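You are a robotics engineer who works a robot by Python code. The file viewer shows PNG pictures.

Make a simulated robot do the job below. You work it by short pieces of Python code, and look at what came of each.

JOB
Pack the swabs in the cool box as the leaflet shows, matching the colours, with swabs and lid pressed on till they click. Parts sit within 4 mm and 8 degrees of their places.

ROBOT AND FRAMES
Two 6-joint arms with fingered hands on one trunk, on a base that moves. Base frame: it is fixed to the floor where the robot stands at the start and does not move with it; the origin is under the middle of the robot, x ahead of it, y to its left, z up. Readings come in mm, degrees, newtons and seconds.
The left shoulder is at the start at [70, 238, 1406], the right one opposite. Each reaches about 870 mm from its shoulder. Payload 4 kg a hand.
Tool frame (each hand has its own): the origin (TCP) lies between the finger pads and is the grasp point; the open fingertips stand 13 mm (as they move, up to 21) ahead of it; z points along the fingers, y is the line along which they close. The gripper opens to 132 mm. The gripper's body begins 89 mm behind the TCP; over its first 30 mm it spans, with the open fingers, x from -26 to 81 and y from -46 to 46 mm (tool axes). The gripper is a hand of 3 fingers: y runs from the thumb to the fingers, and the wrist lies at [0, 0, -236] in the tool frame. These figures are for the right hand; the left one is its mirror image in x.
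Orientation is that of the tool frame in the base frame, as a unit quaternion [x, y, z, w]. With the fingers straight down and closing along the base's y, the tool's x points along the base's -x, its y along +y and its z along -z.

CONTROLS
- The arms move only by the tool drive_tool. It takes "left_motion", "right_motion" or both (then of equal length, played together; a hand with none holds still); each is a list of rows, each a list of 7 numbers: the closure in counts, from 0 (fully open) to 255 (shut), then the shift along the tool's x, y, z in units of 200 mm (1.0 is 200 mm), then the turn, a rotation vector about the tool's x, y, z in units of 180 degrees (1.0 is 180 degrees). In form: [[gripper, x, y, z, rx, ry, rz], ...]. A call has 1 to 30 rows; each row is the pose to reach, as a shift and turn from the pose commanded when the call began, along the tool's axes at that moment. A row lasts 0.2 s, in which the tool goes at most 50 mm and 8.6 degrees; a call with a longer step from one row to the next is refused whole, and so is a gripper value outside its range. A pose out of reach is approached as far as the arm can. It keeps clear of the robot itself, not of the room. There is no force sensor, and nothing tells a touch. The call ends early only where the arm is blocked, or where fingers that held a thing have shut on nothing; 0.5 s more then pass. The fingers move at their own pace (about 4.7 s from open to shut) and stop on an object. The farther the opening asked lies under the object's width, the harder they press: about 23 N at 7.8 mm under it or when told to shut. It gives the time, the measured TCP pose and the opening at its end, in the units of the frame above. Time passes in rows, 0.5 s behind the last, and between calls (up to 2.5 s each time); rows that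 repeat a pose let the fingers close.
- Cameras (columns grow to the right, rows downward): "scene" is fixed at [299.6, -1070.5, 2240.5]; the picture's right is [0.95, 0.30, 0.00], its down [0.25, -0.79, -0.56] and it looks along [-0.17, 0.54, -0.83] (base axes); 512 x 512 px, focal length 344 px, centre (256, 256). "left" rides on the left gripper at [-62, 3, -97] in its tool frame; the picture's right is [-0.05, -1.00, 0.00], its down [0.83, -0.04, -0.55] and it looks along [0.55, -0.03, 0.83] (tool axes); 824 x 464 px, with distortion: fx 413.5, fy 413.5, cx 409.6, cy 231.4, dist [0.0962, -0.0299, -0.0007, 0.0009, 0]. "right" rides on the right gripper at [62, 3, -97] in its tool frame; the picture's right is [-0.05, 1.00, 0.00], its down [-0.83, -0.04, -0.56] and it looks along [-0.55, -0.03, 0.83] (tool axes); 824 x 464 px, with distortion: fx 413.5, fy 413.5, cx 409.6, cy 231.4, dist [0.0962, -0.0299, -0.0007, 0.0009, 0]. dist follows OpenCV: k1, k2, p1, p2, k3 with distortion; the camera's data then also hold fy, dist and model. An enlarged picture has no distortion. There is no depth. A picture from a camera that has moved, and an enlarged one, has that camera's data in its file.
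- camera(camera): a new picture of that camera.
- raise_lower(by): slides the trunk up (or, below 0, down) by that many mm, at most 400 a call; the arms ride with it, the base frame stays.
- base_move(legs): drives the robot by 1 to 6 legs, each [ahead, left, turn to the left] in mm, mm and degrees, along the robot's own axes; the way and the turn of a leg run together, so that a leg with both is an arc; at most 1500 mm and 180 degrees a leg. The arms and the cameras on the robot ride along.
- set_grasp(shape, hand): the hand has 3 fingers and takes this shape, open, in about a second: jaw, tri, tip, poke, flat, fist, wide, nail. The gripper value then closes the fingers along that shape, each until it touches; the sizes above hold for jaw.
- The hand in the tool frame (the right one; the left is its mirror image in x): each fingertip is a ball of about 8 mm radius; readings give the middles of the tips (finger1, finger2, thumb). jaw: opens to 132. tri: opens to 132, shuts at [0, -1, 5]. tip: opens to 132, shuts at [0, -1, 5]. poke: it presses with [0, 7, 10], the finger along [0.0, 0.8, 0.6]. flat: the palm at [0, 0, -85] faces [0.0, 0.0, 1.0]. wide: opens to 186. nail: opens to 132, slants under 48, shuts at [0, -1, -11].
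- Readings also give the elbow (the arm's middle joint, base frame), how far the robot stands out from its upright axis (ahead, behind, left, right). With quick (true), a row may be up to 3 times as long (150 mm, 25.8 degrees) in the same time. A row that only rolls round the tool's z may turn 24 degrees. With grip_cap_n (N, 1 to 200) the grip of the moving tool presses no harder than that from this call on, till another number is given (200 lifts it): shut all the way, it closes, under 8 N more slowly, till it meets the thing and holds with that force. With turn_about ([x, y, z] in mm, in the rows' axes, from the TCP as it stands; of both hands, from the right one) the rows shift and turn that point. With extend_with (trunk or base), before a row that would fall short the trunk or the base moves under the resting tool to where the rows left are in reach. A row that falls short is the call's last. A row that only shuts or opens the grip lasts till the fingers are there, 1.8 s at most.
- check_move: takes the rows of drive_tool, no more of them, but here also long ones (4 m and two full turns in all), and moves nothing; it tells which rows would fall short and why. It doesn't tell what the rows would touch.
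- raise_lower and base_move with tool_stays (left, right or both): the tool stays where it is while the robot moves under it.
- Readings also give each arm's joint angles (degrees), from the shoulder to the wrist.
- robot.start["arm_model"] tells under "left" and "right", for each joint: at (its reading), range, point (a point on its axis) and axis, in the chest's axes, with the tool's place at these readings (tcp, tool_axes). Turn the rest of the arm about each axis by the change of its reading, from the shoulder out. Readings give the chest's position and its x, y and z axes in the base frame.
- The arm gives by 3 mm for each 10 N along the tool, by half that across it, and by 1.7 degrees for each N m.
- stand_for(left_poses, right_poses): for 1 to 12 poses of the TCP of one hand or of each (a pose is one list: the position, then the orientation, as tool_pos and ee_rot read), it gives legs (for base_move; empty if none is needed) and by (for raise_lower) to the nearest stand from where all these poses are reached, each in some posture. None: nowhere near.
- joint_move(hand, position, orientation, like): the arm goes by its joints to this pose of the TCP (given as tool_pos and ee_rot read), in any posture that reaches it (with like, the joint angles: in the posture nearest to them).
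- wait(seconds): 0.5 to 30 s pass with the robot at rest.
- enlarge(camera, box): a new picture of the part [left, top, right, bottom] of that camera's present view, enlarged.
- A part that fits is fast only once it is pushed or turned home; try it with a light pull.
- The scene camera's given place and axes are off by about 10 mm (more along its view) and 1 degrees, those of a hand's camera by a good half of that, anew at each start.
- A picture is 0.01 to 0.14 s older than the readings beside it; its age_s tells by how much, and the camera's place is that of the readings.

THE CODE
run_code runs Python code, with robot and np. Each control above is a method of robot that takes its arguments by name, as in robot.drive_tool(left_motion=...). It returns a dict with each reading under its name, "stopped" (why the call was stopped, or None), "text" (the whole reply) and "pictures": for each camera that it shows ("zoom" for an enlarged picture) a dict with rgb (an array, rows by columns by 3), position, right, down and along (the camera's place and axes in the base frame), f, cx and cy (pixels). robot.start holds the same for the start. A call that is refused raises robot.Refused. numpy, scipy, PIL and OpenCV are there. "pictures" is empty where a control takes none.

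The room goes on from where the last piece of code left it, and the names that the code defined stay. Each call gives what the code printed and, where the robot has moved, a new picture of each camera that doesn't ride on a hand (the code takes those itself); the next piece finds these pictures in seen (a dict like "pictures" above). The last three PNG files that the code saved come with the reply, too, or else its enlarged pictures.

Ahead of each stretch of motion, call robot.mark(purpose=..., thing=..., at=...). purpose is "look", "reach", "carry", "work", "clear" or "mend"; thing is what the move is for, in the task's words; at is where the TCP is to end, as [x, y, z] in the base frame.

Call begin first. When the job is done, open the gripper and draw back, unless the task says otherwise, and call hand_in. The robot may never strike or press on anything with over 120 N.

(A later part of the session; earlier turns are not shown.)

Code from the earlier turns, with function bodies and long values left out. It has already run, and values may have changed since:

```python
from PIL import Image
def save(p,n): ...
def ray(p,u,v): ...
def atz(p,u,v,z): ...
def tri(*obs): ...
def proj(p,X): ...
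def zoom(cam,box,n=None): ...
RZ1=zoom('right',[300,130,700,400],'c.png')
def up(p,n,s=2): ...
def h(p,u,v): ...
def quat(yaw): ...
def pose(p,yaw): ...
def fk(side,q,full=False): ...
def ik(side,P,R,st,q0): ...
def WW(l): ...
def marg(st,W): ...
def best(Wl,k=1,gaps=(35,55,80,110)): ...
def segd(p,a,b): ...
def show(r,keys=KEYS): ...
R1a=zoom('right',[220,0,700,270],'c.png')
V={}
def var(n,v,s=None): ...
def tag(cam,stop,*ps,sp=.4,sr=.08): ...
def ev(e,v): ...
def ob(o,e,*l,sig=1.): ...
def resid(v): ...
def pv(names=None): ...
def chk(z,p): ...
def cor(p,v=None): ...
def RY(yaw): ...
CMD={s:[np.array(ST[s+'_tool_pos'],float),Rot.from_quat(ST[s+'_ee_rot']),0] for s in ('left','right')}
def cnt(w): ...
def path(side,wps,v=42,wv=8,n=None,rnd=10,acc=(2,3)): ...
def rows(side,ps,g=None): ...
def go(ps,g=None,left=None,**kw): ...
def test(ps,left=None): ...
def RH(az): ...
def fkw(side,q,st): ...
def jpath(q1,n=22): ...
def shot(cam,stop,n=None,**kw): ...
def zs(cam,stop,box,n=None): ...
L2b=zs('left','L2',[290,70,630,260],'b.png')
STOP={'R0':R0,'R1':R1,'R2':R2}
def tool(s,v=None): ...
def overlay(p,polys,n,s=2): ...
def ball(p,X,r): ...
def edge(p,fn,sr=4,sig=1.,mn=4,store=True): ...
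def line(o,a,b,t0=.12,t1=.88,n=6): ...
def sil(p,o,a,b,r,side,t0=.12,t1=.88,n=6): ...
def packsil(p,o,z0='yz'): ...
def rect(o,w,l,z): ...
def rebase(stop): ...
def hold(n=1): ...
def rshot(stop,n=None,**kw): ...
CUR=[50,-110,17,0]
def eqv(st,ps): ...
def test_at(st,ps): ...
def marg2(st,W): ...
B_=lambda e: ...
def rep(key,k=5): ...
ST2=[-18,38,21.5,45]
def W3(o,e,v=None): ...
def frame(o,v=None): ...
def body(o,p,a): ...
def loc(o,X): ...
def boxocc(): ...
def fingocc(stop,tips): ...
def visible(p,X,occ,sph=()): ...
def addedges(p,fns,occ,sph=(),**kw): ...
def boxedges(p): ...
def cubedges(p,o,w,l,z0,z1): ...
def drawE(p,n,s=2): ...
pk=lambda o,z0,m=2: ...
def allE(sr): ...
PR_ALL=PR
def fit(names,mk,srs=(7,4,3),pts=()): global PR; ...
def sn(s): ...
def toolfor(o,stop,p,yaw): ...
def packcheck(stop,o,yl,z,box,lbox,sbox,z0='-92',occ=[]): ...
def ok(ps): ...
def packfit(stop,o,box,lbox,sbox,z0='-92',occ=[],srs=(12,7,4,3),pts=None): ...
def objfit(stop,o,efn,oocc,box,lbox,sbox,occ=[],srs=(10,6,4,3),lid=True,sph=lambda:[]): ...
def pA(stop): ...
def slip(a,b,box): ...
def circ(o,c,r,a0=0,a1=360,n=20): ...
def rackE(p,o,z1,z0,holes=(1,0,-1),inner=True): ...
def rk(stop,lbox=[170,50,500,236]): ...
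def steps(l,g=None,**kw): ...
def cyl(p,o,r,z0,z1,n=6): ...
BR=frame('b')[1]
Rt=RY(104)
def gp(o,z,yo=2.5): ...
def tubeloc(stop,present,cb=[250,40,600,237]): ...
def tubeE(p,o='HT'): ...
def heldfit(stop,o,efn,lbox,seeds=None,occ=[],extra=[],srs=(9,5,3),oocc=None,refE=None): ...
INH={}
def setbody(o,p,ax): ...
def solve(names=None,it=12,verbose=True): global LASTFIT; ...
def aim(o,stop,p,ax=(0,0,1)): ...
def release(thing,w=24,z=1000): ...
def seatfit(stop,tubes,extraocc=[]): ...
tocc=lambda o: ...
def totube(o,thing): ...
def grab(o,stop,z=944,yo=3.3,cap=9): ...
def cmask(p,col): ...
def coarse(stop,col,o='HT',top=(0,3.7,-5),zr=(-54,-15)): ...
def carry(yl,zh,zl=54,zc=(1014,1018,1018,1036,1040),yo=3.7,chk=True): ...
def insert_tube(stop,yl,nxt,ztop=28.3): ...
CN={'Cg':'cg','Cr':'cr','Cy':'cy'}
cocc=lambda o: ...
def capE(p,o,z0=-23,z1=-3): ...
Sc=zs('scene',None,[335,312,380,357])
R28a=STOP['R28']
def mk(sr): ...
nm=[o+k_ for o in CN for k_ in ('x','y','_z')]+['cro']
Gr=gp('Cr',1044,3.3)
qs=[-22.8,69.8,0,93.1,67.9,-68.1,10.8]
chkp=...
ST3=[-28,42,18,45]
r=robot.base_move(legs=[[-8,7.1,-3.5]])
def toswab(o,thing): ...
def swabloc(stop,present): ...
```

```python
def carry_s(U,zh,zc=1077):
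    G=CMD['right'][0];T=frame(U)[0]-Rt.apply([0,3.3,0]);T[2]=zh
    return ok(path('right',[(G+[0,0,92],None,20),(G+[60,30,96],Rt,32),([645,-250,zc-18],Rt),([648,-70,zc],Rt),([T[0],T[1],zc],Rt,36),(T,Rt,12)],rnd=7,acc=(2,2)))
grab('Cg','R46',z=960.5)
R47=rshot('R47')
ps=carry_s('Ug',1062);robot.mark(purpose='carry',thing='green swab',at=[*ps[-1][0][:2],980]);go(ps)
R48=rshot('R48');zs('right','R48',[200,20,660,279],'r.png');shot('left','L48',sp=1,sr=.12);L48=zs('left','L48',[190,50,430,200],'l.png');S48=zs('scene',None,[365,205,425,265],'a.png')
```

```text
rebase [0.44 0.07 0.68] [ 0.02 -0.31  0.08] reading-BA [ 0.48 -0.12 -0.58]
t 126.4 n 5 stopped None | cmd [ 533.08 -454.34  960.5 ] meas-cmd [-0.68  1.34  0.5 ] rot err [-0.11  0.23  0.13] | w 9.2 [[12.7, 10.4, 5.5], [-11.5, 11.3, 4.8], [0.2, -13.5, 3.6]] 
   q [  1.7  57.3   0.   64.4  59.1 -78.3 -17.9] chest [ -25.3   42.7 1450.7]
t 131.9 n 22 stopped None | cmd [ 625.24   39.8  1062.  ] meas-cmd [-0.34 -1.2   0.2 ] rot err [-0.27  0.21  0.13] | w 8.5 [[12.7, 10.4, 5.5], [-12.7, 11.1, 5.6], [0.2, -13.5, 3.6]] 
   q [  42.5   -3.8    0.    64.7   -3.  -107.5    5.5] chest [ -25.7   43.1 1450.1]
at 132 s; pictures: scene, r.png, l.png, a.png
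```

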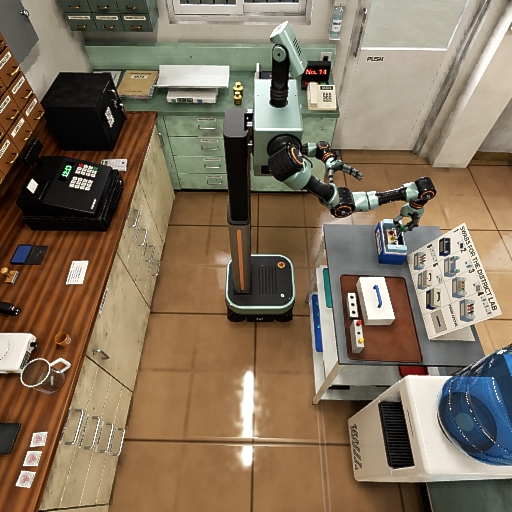

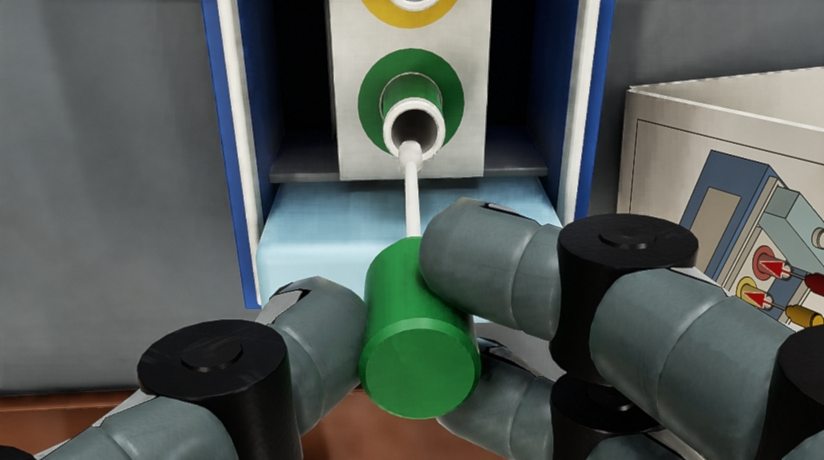

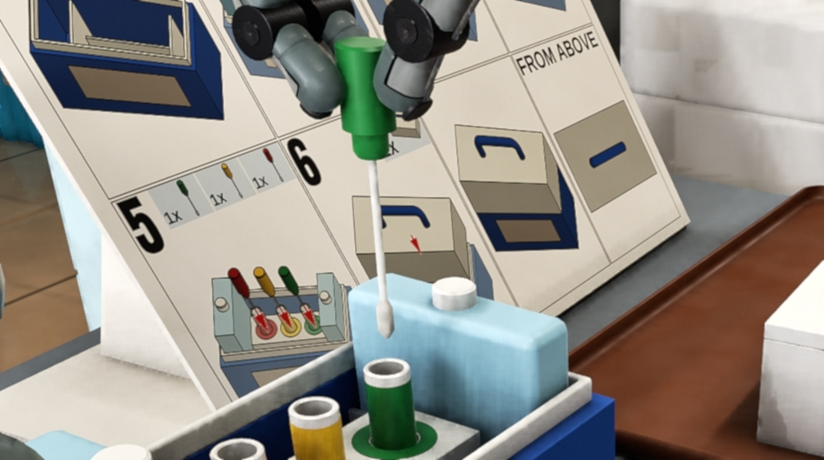

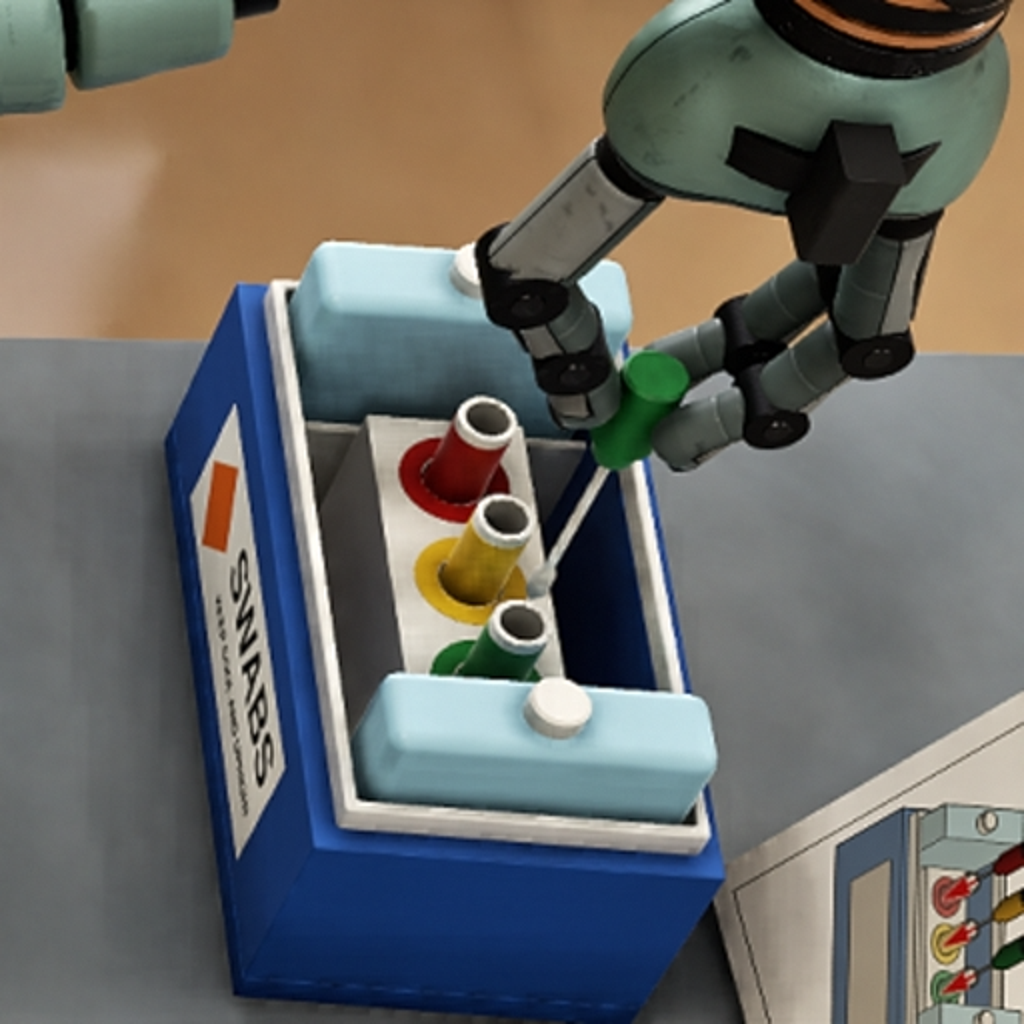

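```python
var('plr',5.7);var('skr',1.35);var('slen',96);var('pll',35);V['cro']=8.5
def swabE(p,o='HS'):
    C=loc(o,cor(p)['position']);a=np.degrees(np.arctan2(C[1],C[0]))
    F=cyl(p,o,'cro',-24,-2.5,8)+[circ(o,'0,0,-.6','cro-.3',a+110,a+250,9)]
    own=[(o,[-6,-6,-34],[6,6,0]),(o,[-8.5,-8.5,-26],[8.5,8.5,0])]
    for f in cyl(p,o,'skr',-82,-39,8):
        okk=np.where(visible(p,f(V),own))[0]
        if len(okk)>1: F.append(lambda v,f=f,okk=okk:f(v)[okk])
    if p['cam']=='left': F+=cyl(p,o,'plr',-33,-29.5,3)+[circ(o,'0,0,-pll','plr-.4',a-50,a+50,6)]
    return F
socc=[('HS',[-8.5,-8.5,-35],[8.5,8.5,0]),('HS',[-3.5,-3.5,-97],[3.5,3.5,0])];Uocc=[tocc(o) for o in ('Ug','Uy','Ur')]
body('HS',W3('K','0,-36,137'),V['ba'])
_=heldfit('R48','HS',swabE,[190,50,430,200],seeds=[('0,0,0','Ra',420,373),('0,0,0','L',359,43),('0,0,0','S',328.5,188),('0,0,-90','L',385.5,319),('0,0,-90','S',270.5,291),('0,0,-90','Ra',410.5,154)],occ=Uocc,oocc=socc,extra=['plr','skr','pll','cro'],srs=(4,3,3))
print(LASTFIT,'tip rel tube',[(W3('HS',f'0,0,{z}')-frame('Ug')[0])@BR for z in (0,-35,-96)]);print([proj(cor(_[2]),W3('HS',f'0,0,{z}'))[0] for z in (-26,-94,-96,-98)])
```

```text
top in rack [ -2.87 -37.83 138.8 ] axis tilt deg [-0.88 -1.13] in hand [-1.22  1.67 -7.02] [-1.23 -1.04] tool-cmd [-0.84 -0.8   0.64] [np.float64(5.600067946353194), np.float64(1.2829618993981071), np.float64(35.012707026934606), np.float64(8.366762696592218)]
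it 1 rms 0.49 mad 0.18 tip rel tube [array([ -2.39,  -2.05, 110.21]), array([-2.  , -1.32, 75.22]), array([-1.32, -0.04, 14.24])]
[array([368.52, 126.3 ]), array([384.64, 325.82]), array([385.08, 331.19]), array([385.51, 336.54])]
at 132 s; pictures: a.png, b.png, c.png
```

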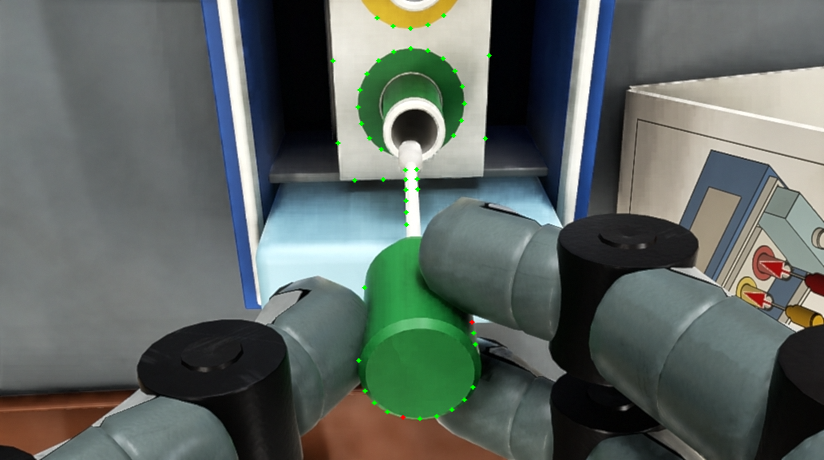

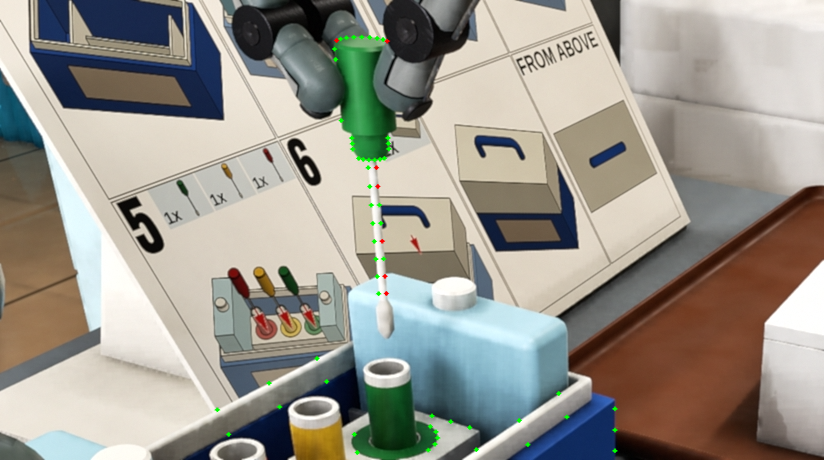

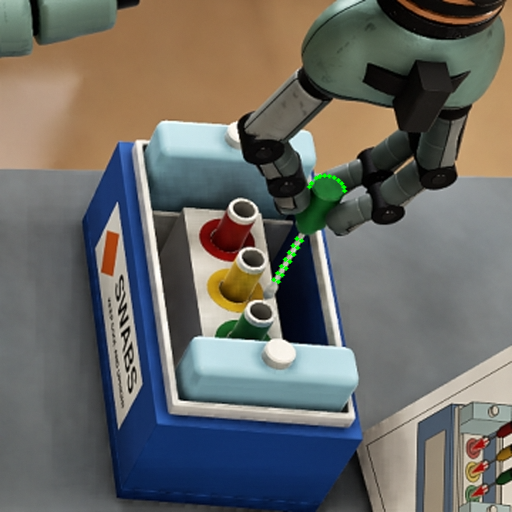

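```python
def lower_swab(stop,U,nxt,lbox):
    rebase(stop);T,RT=aim('HS',stop,frame(U)[0]+[0,0,103])
    ps=path('right',[(T,RT)],n=2,acc=(0,0))+[(T-[0,0,z],RT) for z in (4,10,20,33,46,56,62,64.5)]
    go(ok(ps));return chk_swab(nxt,U,lbox)
def swabE2(p,o='HS'):
    C=loc(o,cor(p)['position']);a=np.degrees(np.arctan2(C[1],C[0]))
    F=cyl(p,o,'cro',-24,-2.5,8)+[circ(o,'0,0,-.6','cro-.3',a+110,a+250,9)]
    if p['cam']=='left': F+=cyl(p,o,'plr',-33,-29.5,3)
    if p['cam']=='right': F+=[circ(o,'0,0,-25.6','cro-.3',a-65,a+65,9)]
    return F
def chk_swab(stop,U,lbox):
    global heldprior
    Rf=rshot(stop);tp,tR=tool(stop);setbody('HS',tp+tR@INH['HS'][0],tR@INH['HS'][1]);old=INH['HS']
    o_=heldfit(stop,'HS',swabE2,lbox,occ=Uocc,oocc=socc,srs=(5,4,3));tp,tR=tool(stop)
    e1=(W3('HS','0,0,-35')-frame(U)[0])@BR;e2=(tp+tR@(old[0]-35*old[1])-frame(U)[0])@BR;INH['HS']=old
    print(LASTFIT,'plug rel tube: fit',e1,'by hand pose',e2);return e1,e2,o_
e1,e2,_=lower_swab('R48','Ug','R49',[230,110,390,210])
```

```text
rebase [-0.64 -0.96  0.64] [-0.13  0.35 -0.01] reading-BA [ 0.31 -0.24 -0.44]
t 134.1 n 10 stopped None | cmd [626.44  41.2  990.92] meas-cmd [ 1.16  0.6  -1.12] rot err [ 0.22 -0.04  0.23] | w 8.5 [[12.7, 10.4, 5.5], [-12.7, 11.1, 5.6], [0.2, -13.5, 3.6]] 
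   q [ 42.4  -4.    0.   51.7  -3.9 -95.    6.3] chest [ -25.7   43.1 1450.1]
top in rack [  0.48 -35.02  66.34] axis tilt deg [ 0.57 -0.19] in hand [-0.55  1.78 -7.69] [-1.27 -0.05] tool-cmd [ 0.56  0.19 -1.42] []
it 3 rms 0.57 mad 0.25 plug rel tube: fit [0.15 1.   2.75] by hand pose [0.65 0.3  2.08]
at 134 s; pictures: scene, a.png, b.png, c.png
```

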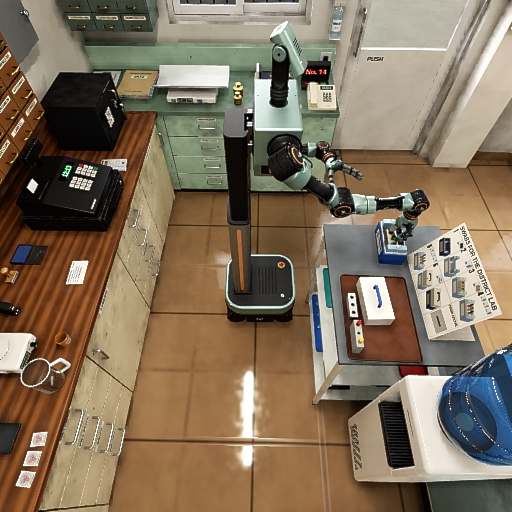

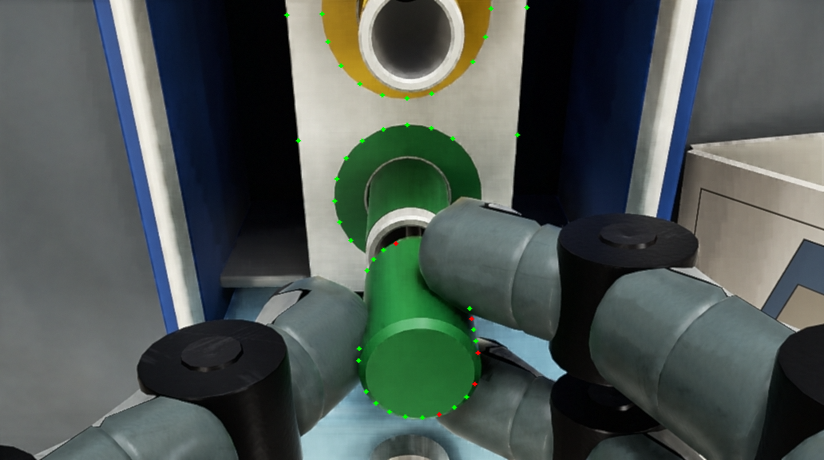

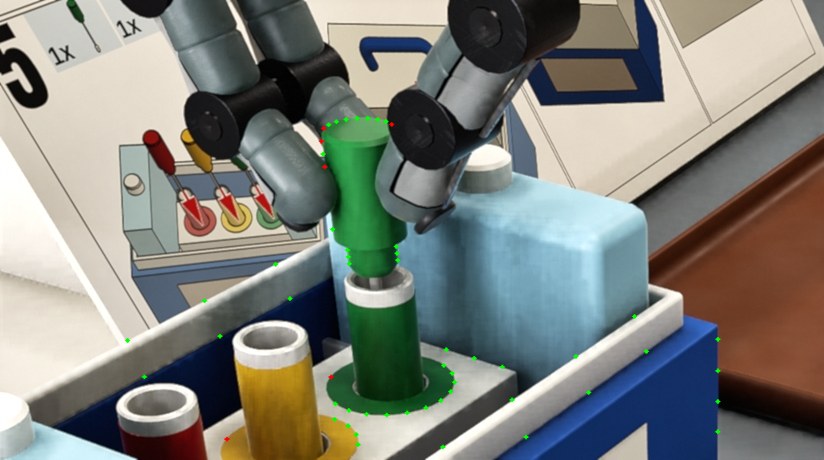

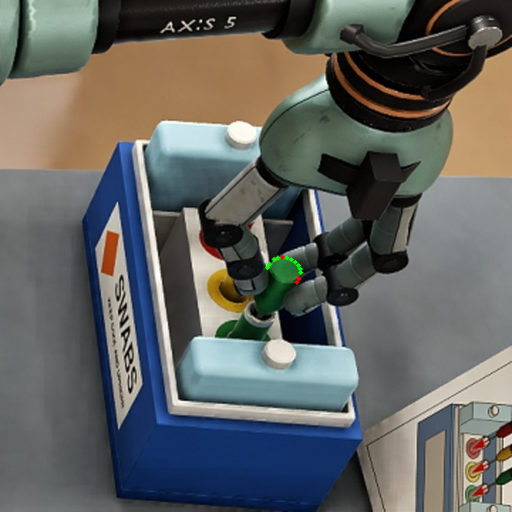

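```python
robot.mark(purpose='work',thing='green swab',at=(CMD['right'][0]-[0,0,15]).tolist())
r=steps([[-.5,-.7,-.3],[-.5,-.75,-2.5],[-.5,-.75,-5],[-.5,-.75,-7.5]])
e1,e2,_=chk_swab('R50','Ug',[230,110,390,210])
```

```text
t 135.4 n 4 stopped None | cmd [626.11  40.36 983.42] meas-cmd [ 0.09  2.24 -1.92] rot err [ 0.22 -0.04  0.23] | w 8.5 [[12.7, 10.4, 5.5], [-12.7, 11.1, 5.6], [0.2, -13.5, 3.6]] 
   q [ 42.3  -4.    0.   50.4  -3.9 -93.7   6.3] chest [ -25.8   43.1 1450.1]
top in rack [ -0.26 -34.87  58.82] axis tilt deg [ 0.37 -0.97] in hand [-0.84  1.78 -7.55] [-1.99 -0.27] tool-cmd [ 0.28  1.4  -1.3 ] []
it 1 rms 0.56 mad 0.22 plug rel tube: fit [-0.51  1.64 -4.77] by hand pose [-0.13  0.79 -5.3 ]
at 135 s; pictures: scene, a.png, b.png, c.png
```

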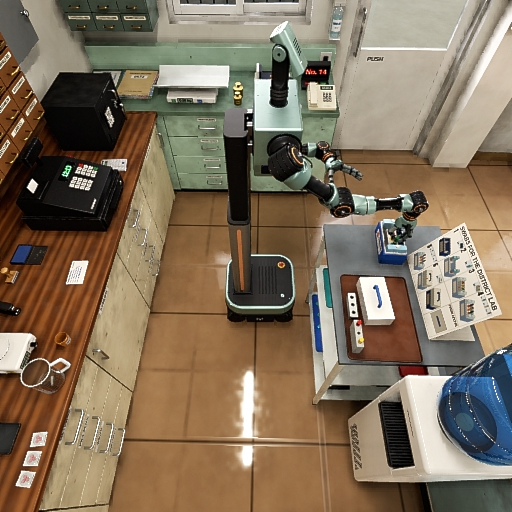

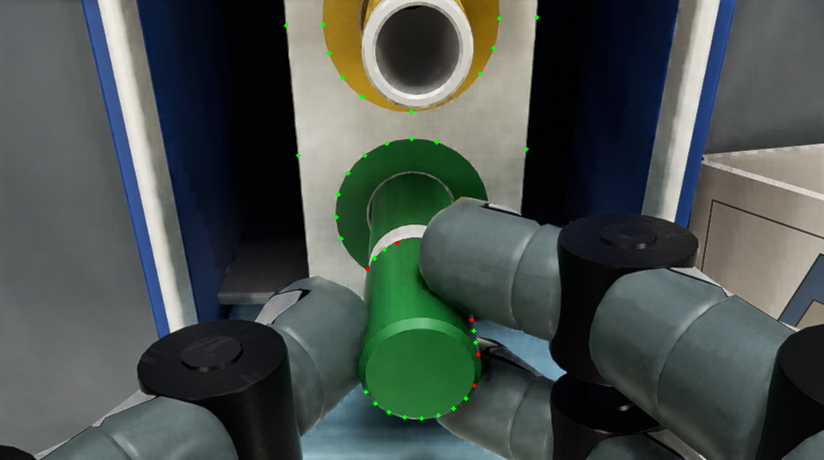

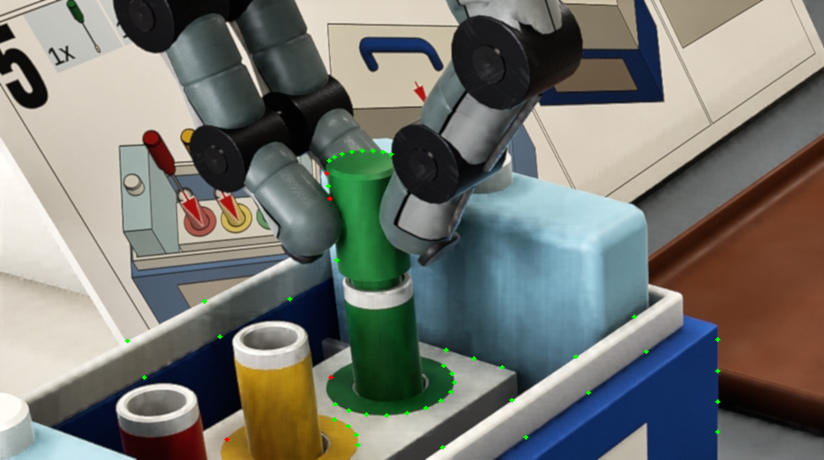

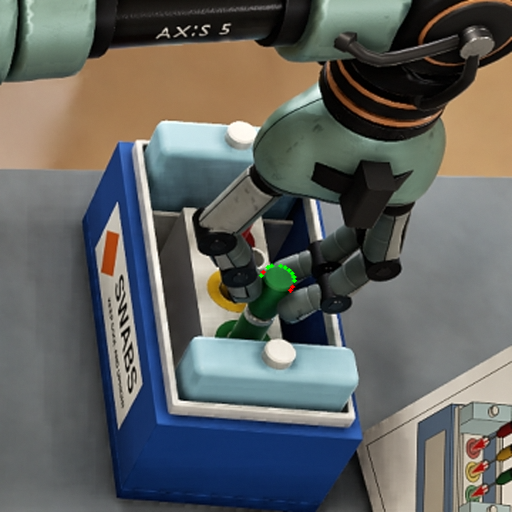

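```python
r=steps([[0,-.4,-2],[0,-.6,-4.5],[0,-.6,-7],[0,-.6,-9]],grip_cap_n=14)
e1,e2,_=chk_swab('R51','Ug',[230,110,390,210])
```

```text
t 136.5 n 4 stopped None | cmd [626.24  39.77 974.42] meas-cmd [-0.34  1.83  3.18] rot err [ 0.33 -0.27  0.24] | w 8.6 [[11.6, 10.0, 5.5], [-12.7, 11.1, 5.6], [0.0, -11.9, 2.9]] 
   q [ 42.5  -3.8   0.   49.1  -3.8 -92.4   6.3] chest [ -27.6   44.4 1450.6]
top in rack [  0.04 -35.86  54.99] axis tilt deg [-1.06  1.33] in hand [-0.98  1.78 -8.15] [ 0.26 -1.55] tool-cmd [0.58 1.13 3.27] []
it 2 rms 0.48 mad 0.17 plug rel tube: fit [ 0.67 -0.75 -8.59] by hand pose [ 0.22 -0.11 -9.73]
at 137 s; pictures: scene, a.png, b.png, c.png
```

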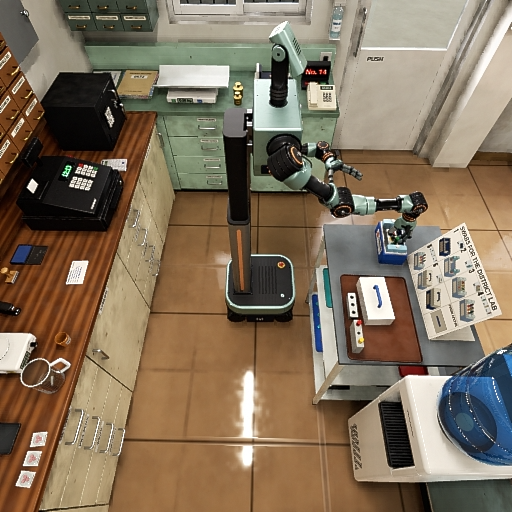

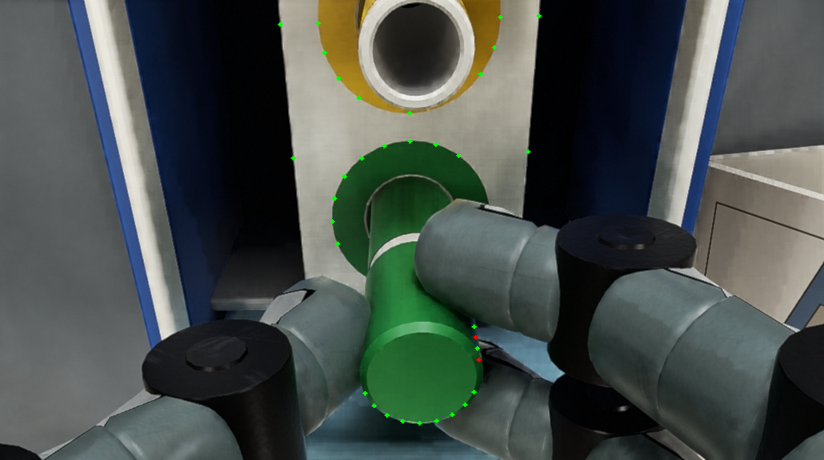

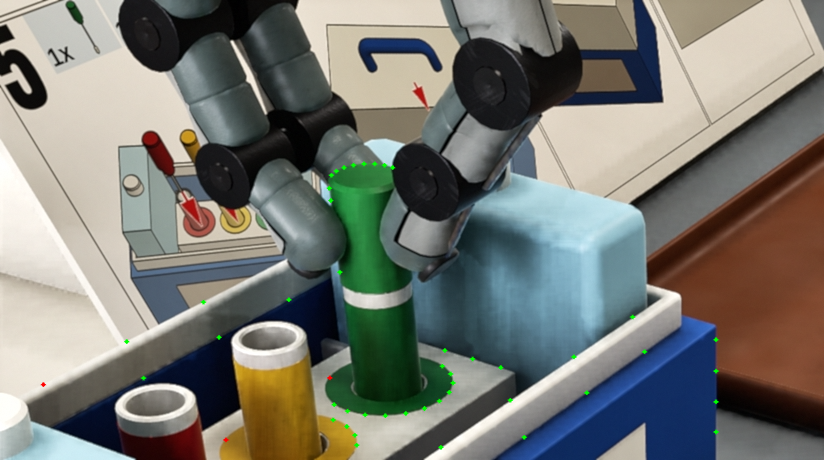

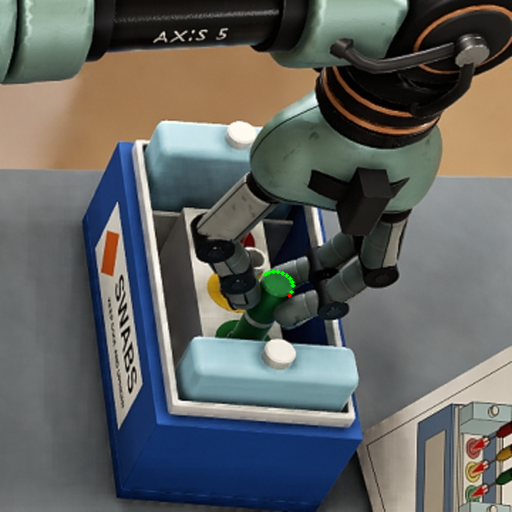

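```python
La=zoom('left',[265,135,345,205])
r=steps([[0,0,4],[0,0,8],[0,0,11]])
Lb=zoom('left',[265,135,345,205]);Image.fromarray(np.hstack([La['rgb'][:,200:620],Lb['rgb'][:,200:620]])).save('a.png')
```

```text
t 137.4 n 3 stopped None | cmd [626.24  39.77 985.42] meas-cmd [-0.04  0.43 -1.92] rot err [ 0.22 -0.04  0.23] | w 8.4 [[11.6, 10.0, 5.5], [-12.7, 11.1, 5.6], [0.0, -11.9, 2.9]] 
   q [ 42.   -3.9   0.   51.3  -3.8 -94.2   6.2] chest [ -26.1   45.1 1449.3]
at 137 s; pictures: scene, a.png
```

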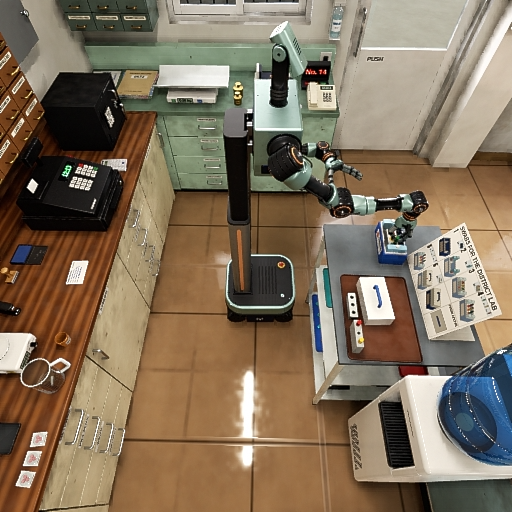

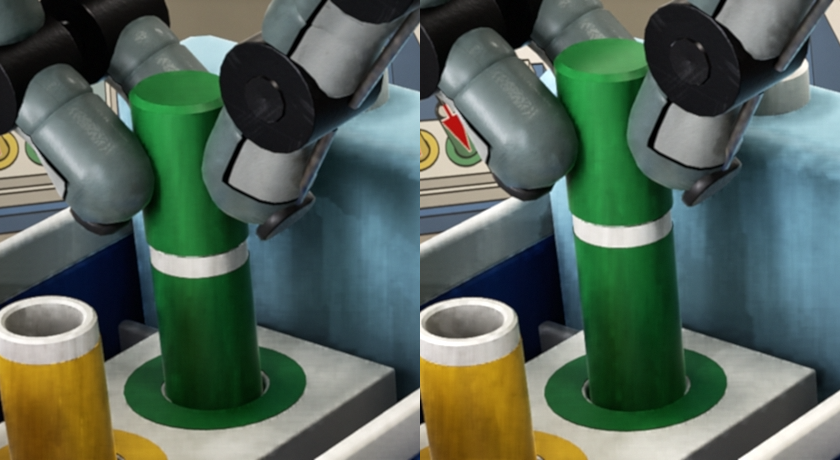

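```python
r=steps([[0,0,-4],[0,0,-7]])
release('green swab',z=1016)
def toswab(o,thing):
    H=gp(o,990,2.2);ps=ok(path('right',[([612,-30,1018],Rt),([H[0]+14,H[1]+50,1008],Rt),(H,Rt,22)],rnd=14))
    robot.mark(purpose='reach',thing=thing,at=gp(o,960,2.2).tolist());go(ps,cnt(30))
toswab('Cy','yellow swab');swabloc('R52',['Cr','Cy']);zoom('left',[200,130,400,243],'c.png')
```

```text
t 138.1 n 2 stopped None | cmd [626.24  39.77 978.42] meas-cmd [-0.04  0.53 -1.42] rot err [ 0.22 -0.04  0.23] | w 8.4 [[11.6, 10.0, 5.5], [-12.7, 11.1, 5.6], [0.0, -11.9, 2.9]] 
   q [ 42.4  -3.8   0.   49.4  -3.8 -92.8   6.3] chest [ -26.3   45.1 1449.5]
t 140.3 n 4 stopped None | cmd [ 626.24   39.77 1016.  ] meas-cmd [ 0.86  0.43 -2.  ] rot err [ 0.09 -0.07  0.22] | w 24.7 [[11.5, 19.7, 4.8], [-12.6, 20.5, 4.3], [0.4, -21.6, 3.4]] 
   q [ 41.1  -3.7   0.   58.4  -2.7 -99.3   5.8] chest [ -25.8   44.9 1449.4]
t 144.6 n 17 stopped None | cmd [ 543.5  -488.82  990.  ] meas-cmd [-0.   -0.38 -2.7 ] rot err [ 0.09 -0.07  0.22] | w 30.5 [[12.0, 23.5, 5.1], [-12.0, 22.9, 4.6], [0.0, -24.5, 4.3]] 
   q [  5.6  60.1   0.   58.6  61.3 -79.8 -23.4] chest [ -25.6   42.2 1450.5]
R52t0=-0.58±0.24, R52t1=0.22±0.24, R52t2=0.98±0.65, R52r0=-0.00±0.10, R52r1=-0.01±0.10, R52r2=-0.01±0.10
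it 0 rms 0.34 mad 0.19
at 145 s; pictures: scene, a.png, b.png, c.png
```

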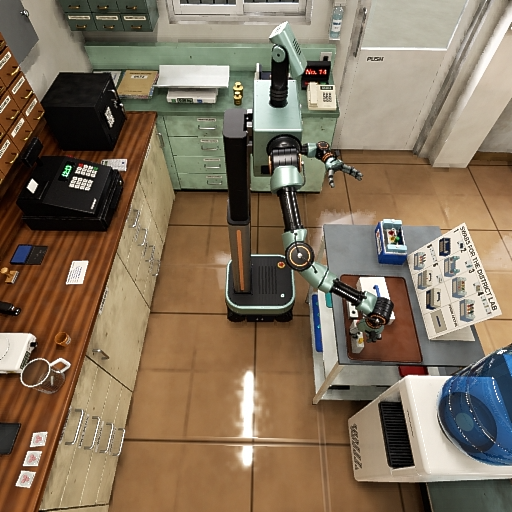

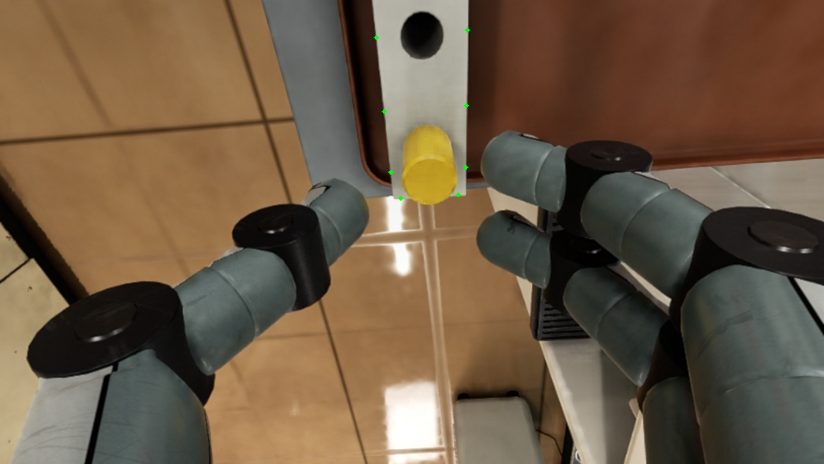

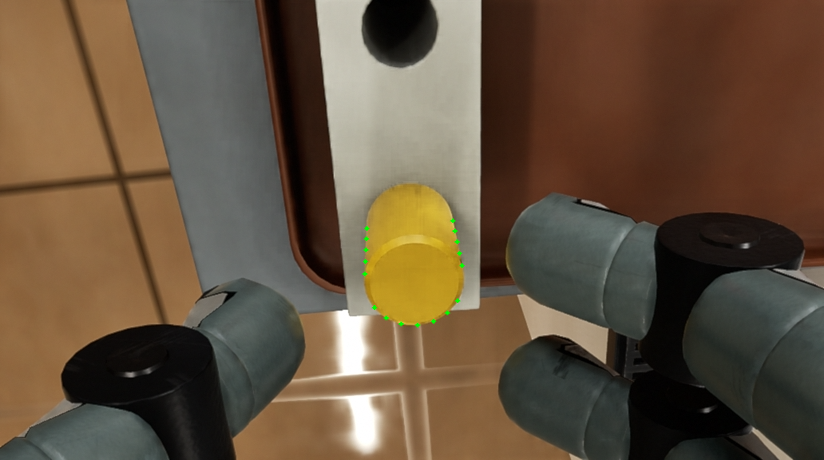

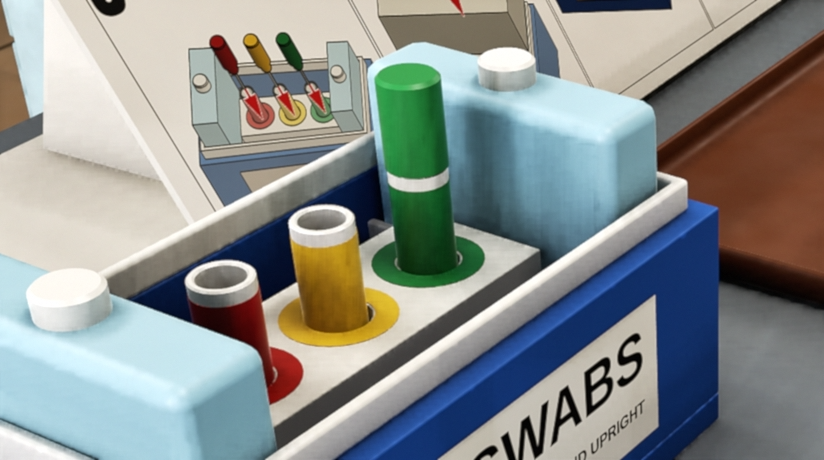

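```python
def carry_s(U,zh,zc=1081):
    G=CMD['right'][0];T=frame(U)[0]-Rt.apply([-.8,1.8,0]);T[2]=zh;v=T+BR@[24,-26,0];v[2]=zc
    return ok(path('right',[(G+[0,0,90],None,20),(G+[60,30,94],Rt,32),([648,-250,zc-20],Rt),([664,-70,zc],Rt),(v,Rt),([T[0],T[1],zc-4],Rt,28),(T,Rt,12)],rnd=7,acc=(2,2)))
grab('Cy','R52',z=960.5,yo=2.2)
ps=carry_s('Uy',1060);robot.mark(purpose='carry',thing='yellow swab',at=[*ps[-1][0][:2],980]);go(ps)
R53=rshot('R53');zs('right','R53',[200,20,660,279],'r.png');shot('left','L53',sp=1,sr=.12);zs('left','L53',[170,55,410,210],'l.png');zs('scene',None,[365,205,425,265],'a.png')
```

```text
rebase [-0.01  0.6  -2.88] [ 0.18 -0.05 -0.06] reading-BA [ 0.01 -0.98  0.18]
t 147.2 n 5 stopped None | cmd [ 543.5  -488.82  960.5 ] meas-cmd [-1.2  -0.58  1.7 ] rot err [ 0.09 -0.07  0.22] | w 6.4 [[12.0, 11.2, 6.4], [-11.7, 11.6, 4.5], [0.1, -12.9, 4.2]] 
   q [  9.2  56.1   0.   52.9  57.  -78.1 -26.9] chest [ -25.7   42.3 1450.5]
t 153.1 n 24 stopped None | cmd [ 618.72   76.85 1060.  ] meas-cmd [-1.12 -0.25 -0.7 ] rot err [-0.   -0.    0.06] | w 5.6 [[12.0, 11.2, 6.4], [-12.3, 11.2, 4.9], [0.1, -12.9, 4.2]] 
   q [  43.7   -8.     0.    61.7   -5.9 -105.3    7.8] chest [ -25.2   44.9 1451.1]
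at 153 s; pictures: scene, r.png, l.png, a.png
```

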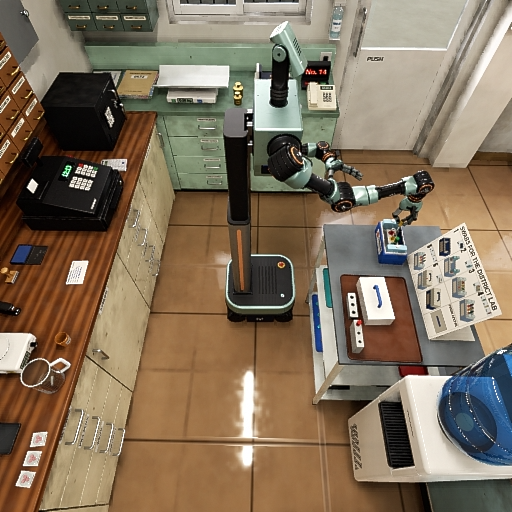

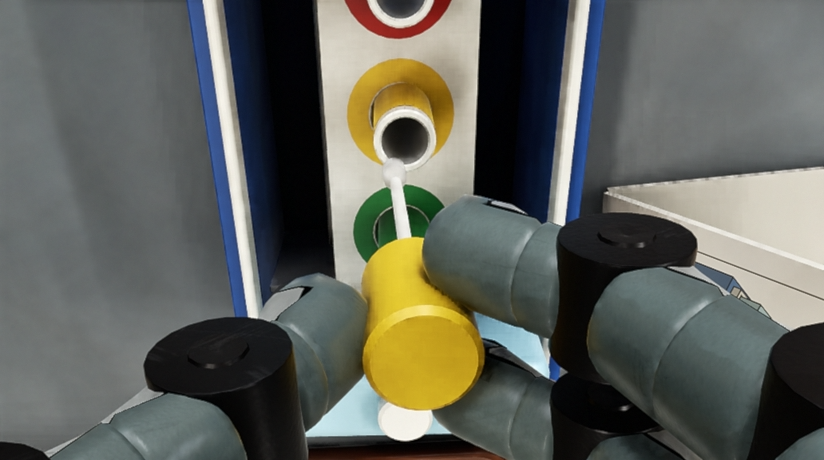

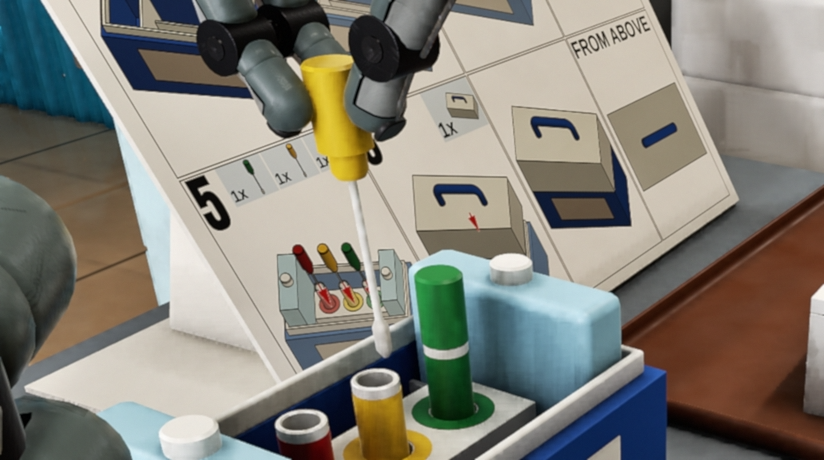

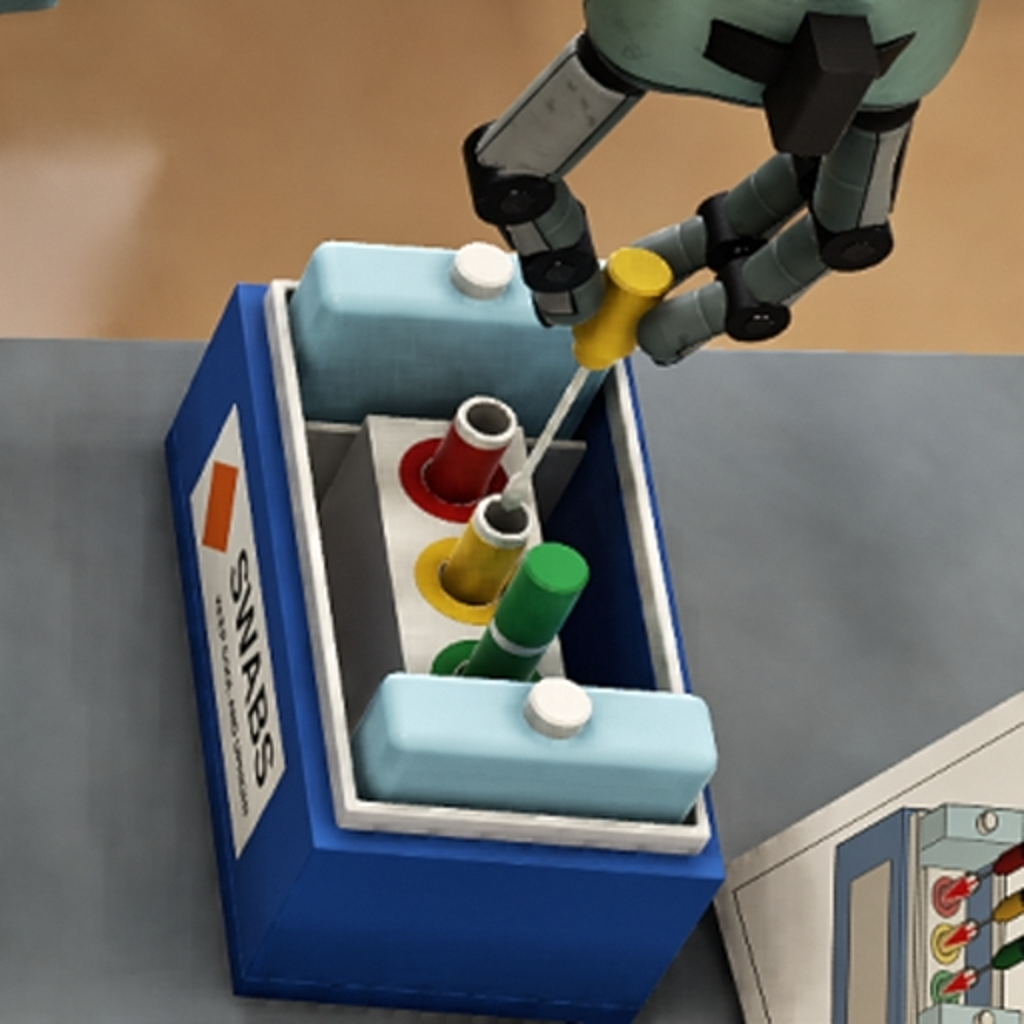

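```python
Uocc=[tocc(o) for o in ('Ug','Uy','Ur')]+[('Ug',[-9,-9,0],[9,9,27])]
body('HS',W3('K','0,0,135'),V['ba'])
_=heldfit('R53','HS',swabE,[170,55,410,210],seeds=[('0,0,0','Ra',423.5,361),('0,0,0','L',326.5,61),('0,0,0','S',320,136),('0,0,0','S',320,136),('0,0,-90','L',381.5,337),('0,0,-90','S',258,245.5),('0,0,-90','Ra',394,171)],occ=Uocc,oocc=socc,srs=(4,3,3))
print(LASTFIT,'tip rel tube',[(W3('HS',f'0,0,{z}')-frame('Uy')[0])@BR for z in (0,-35,-98)],proj(cor(_[1]),frame('Uy')[0]),proj(cor(_[2]),frame('Uy')[0]))
def lower_swab(stop,U,nxt,lbox):
    rebase(stop);T,RT=aim('HS',stop,frame(U)[0]+[0,0,104])
    ps=path('right',[(T,RT)],n=3,acc=(1,2))+[(T-[0,0,z],RT) for z in (4,10,20,33,46,56,62,65.5)]
    go(ok(ps));return chk_swab(nxt,U,lbox)
if float(LASTFIT.split()[-1])<.3 and np.linalg.norm(proj(cor(_[1]),frame('Uy')[0])[0]-[405,138])<3:
    e1,e2,_=lower_swab('R53','Uy','R54',[205,120,365,220])
```

```text
top in rack [ -0.01   1.   135.11] axis tilt deg [1.55 2.02] in hand [ 0.04  2.37 -6.14] [2.08 1.88] tool-cmd [-0.5  -0.79 -0.16] []
it 2 rms 0.59 mad 0.19 tip rel tube [array([  0.04,   0.05, 106.56]), array([-1.05, -1.15, 71.6 ]), array([-3.01, -3.31,  8.67])] [[404.11 140.62]] [[374.39 379.55]]
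rebase [-0.32 -0.88 -0.16] [ 0.17 -0.01  0.06] reading-BA [-0.8   0.63 -0.54]
t 155.6 n 11 stopped None | cmd [618.51  76.16 991.71] meas-cmd [-2.41  1.14 -0.21] rot err [-0.23  0.29 -0.  ] | w 5.6 [[12.0, 11.2, 6.4], [-12.3, 11.2, 4.9], [0.1, -12.9, 4.2]] 
   q [ 40.3  -6.9   0.   55.4  -3.6 -93.8   7.9] chest [ -25.3   44.9 1451.1]
top in rack [-0.87  1.62 67.89] axis tilt deg [ 1.05 -0.76] in hand [-0.02  2.41 -6.2 ] [1.12 2.83] tool-cmd [-1.17  0.78  0.8 ] []
it 2 rms 0.56 mad 0.19 plug rel tube: fit [-1.89  1.24  4.35] by hand pose [-1.33  0.72  4.29]
at 156 s; pictures: scene, a.png, b.png, c.png
```

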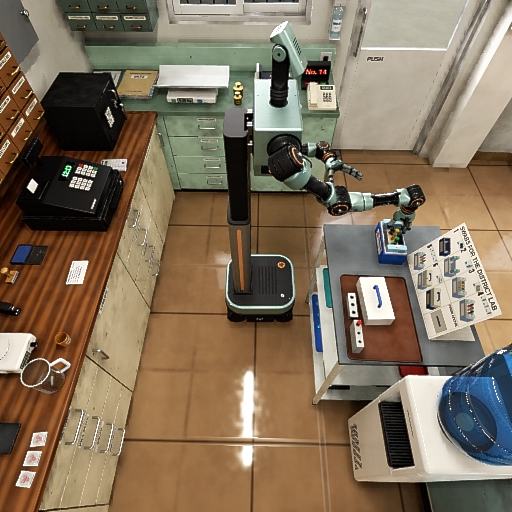

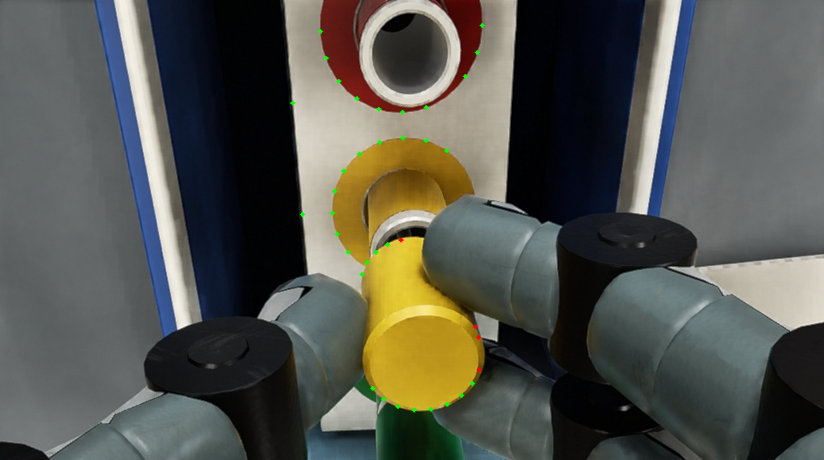

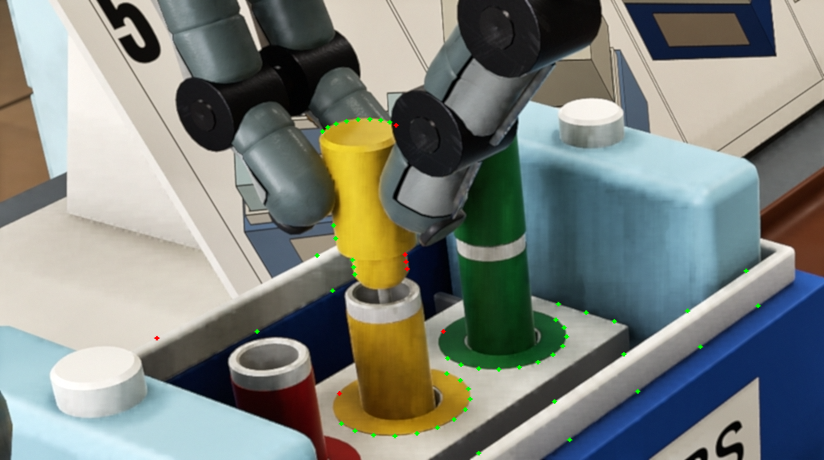

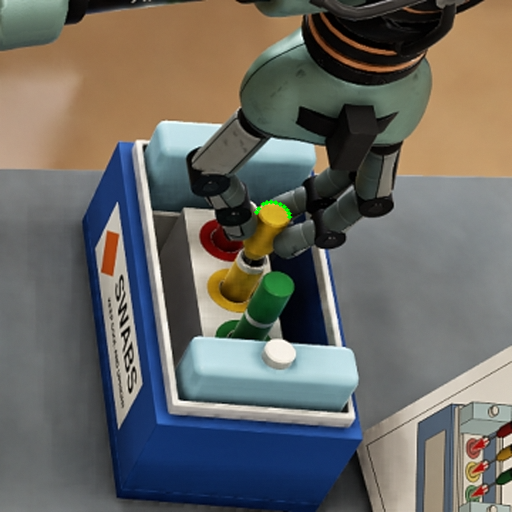

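```python
robot.mark(purpose='work',thing='yellow swab',at=(CMD['right'][0]-[0,0,18]).tolist())
r=steps([[1.1,-1.1,-.7],[1.2,-1.2,-3.2],[1.2,-1.2,-6],[1.2,-1.2,-8.8]])
e1,e2,_=chk_swab('R55','Uy',[205,120,365,220])
```

```text
t 156.7 n 4 stopped None | cmd [619.95  75.25 982.91] meas-cmd [-1.05  1.35  0.09] rot err [-0.12  0.06  0.16] | w 5.6 [[12.0, 11.2, 6.4], [-12.3, 11.2, 4.9], [0.1, -12.9, 4.2]] 
   q [ 40.8  -6.6   0.   52.8  -3.3 -91.8   7.9] chest [ -25.2   45.  1451.1]
top in rack [ 1.21  0.93 58.64] axis tilt deg [ 0.59 -1.53] in hand [ 0.12  2.35 -6.4 ] [0.37 2.51] tool-cmd [-0.26  1.19  0.13] []
it 3 rms 0.59 mad 0.21 plug rel tube: fit [ 0.43  1.04 -4.9 ] by hand pose [ 0.86 -0.07 -5.17]
at 157 s; pictures: scene, a.png, b.png, c.png
```

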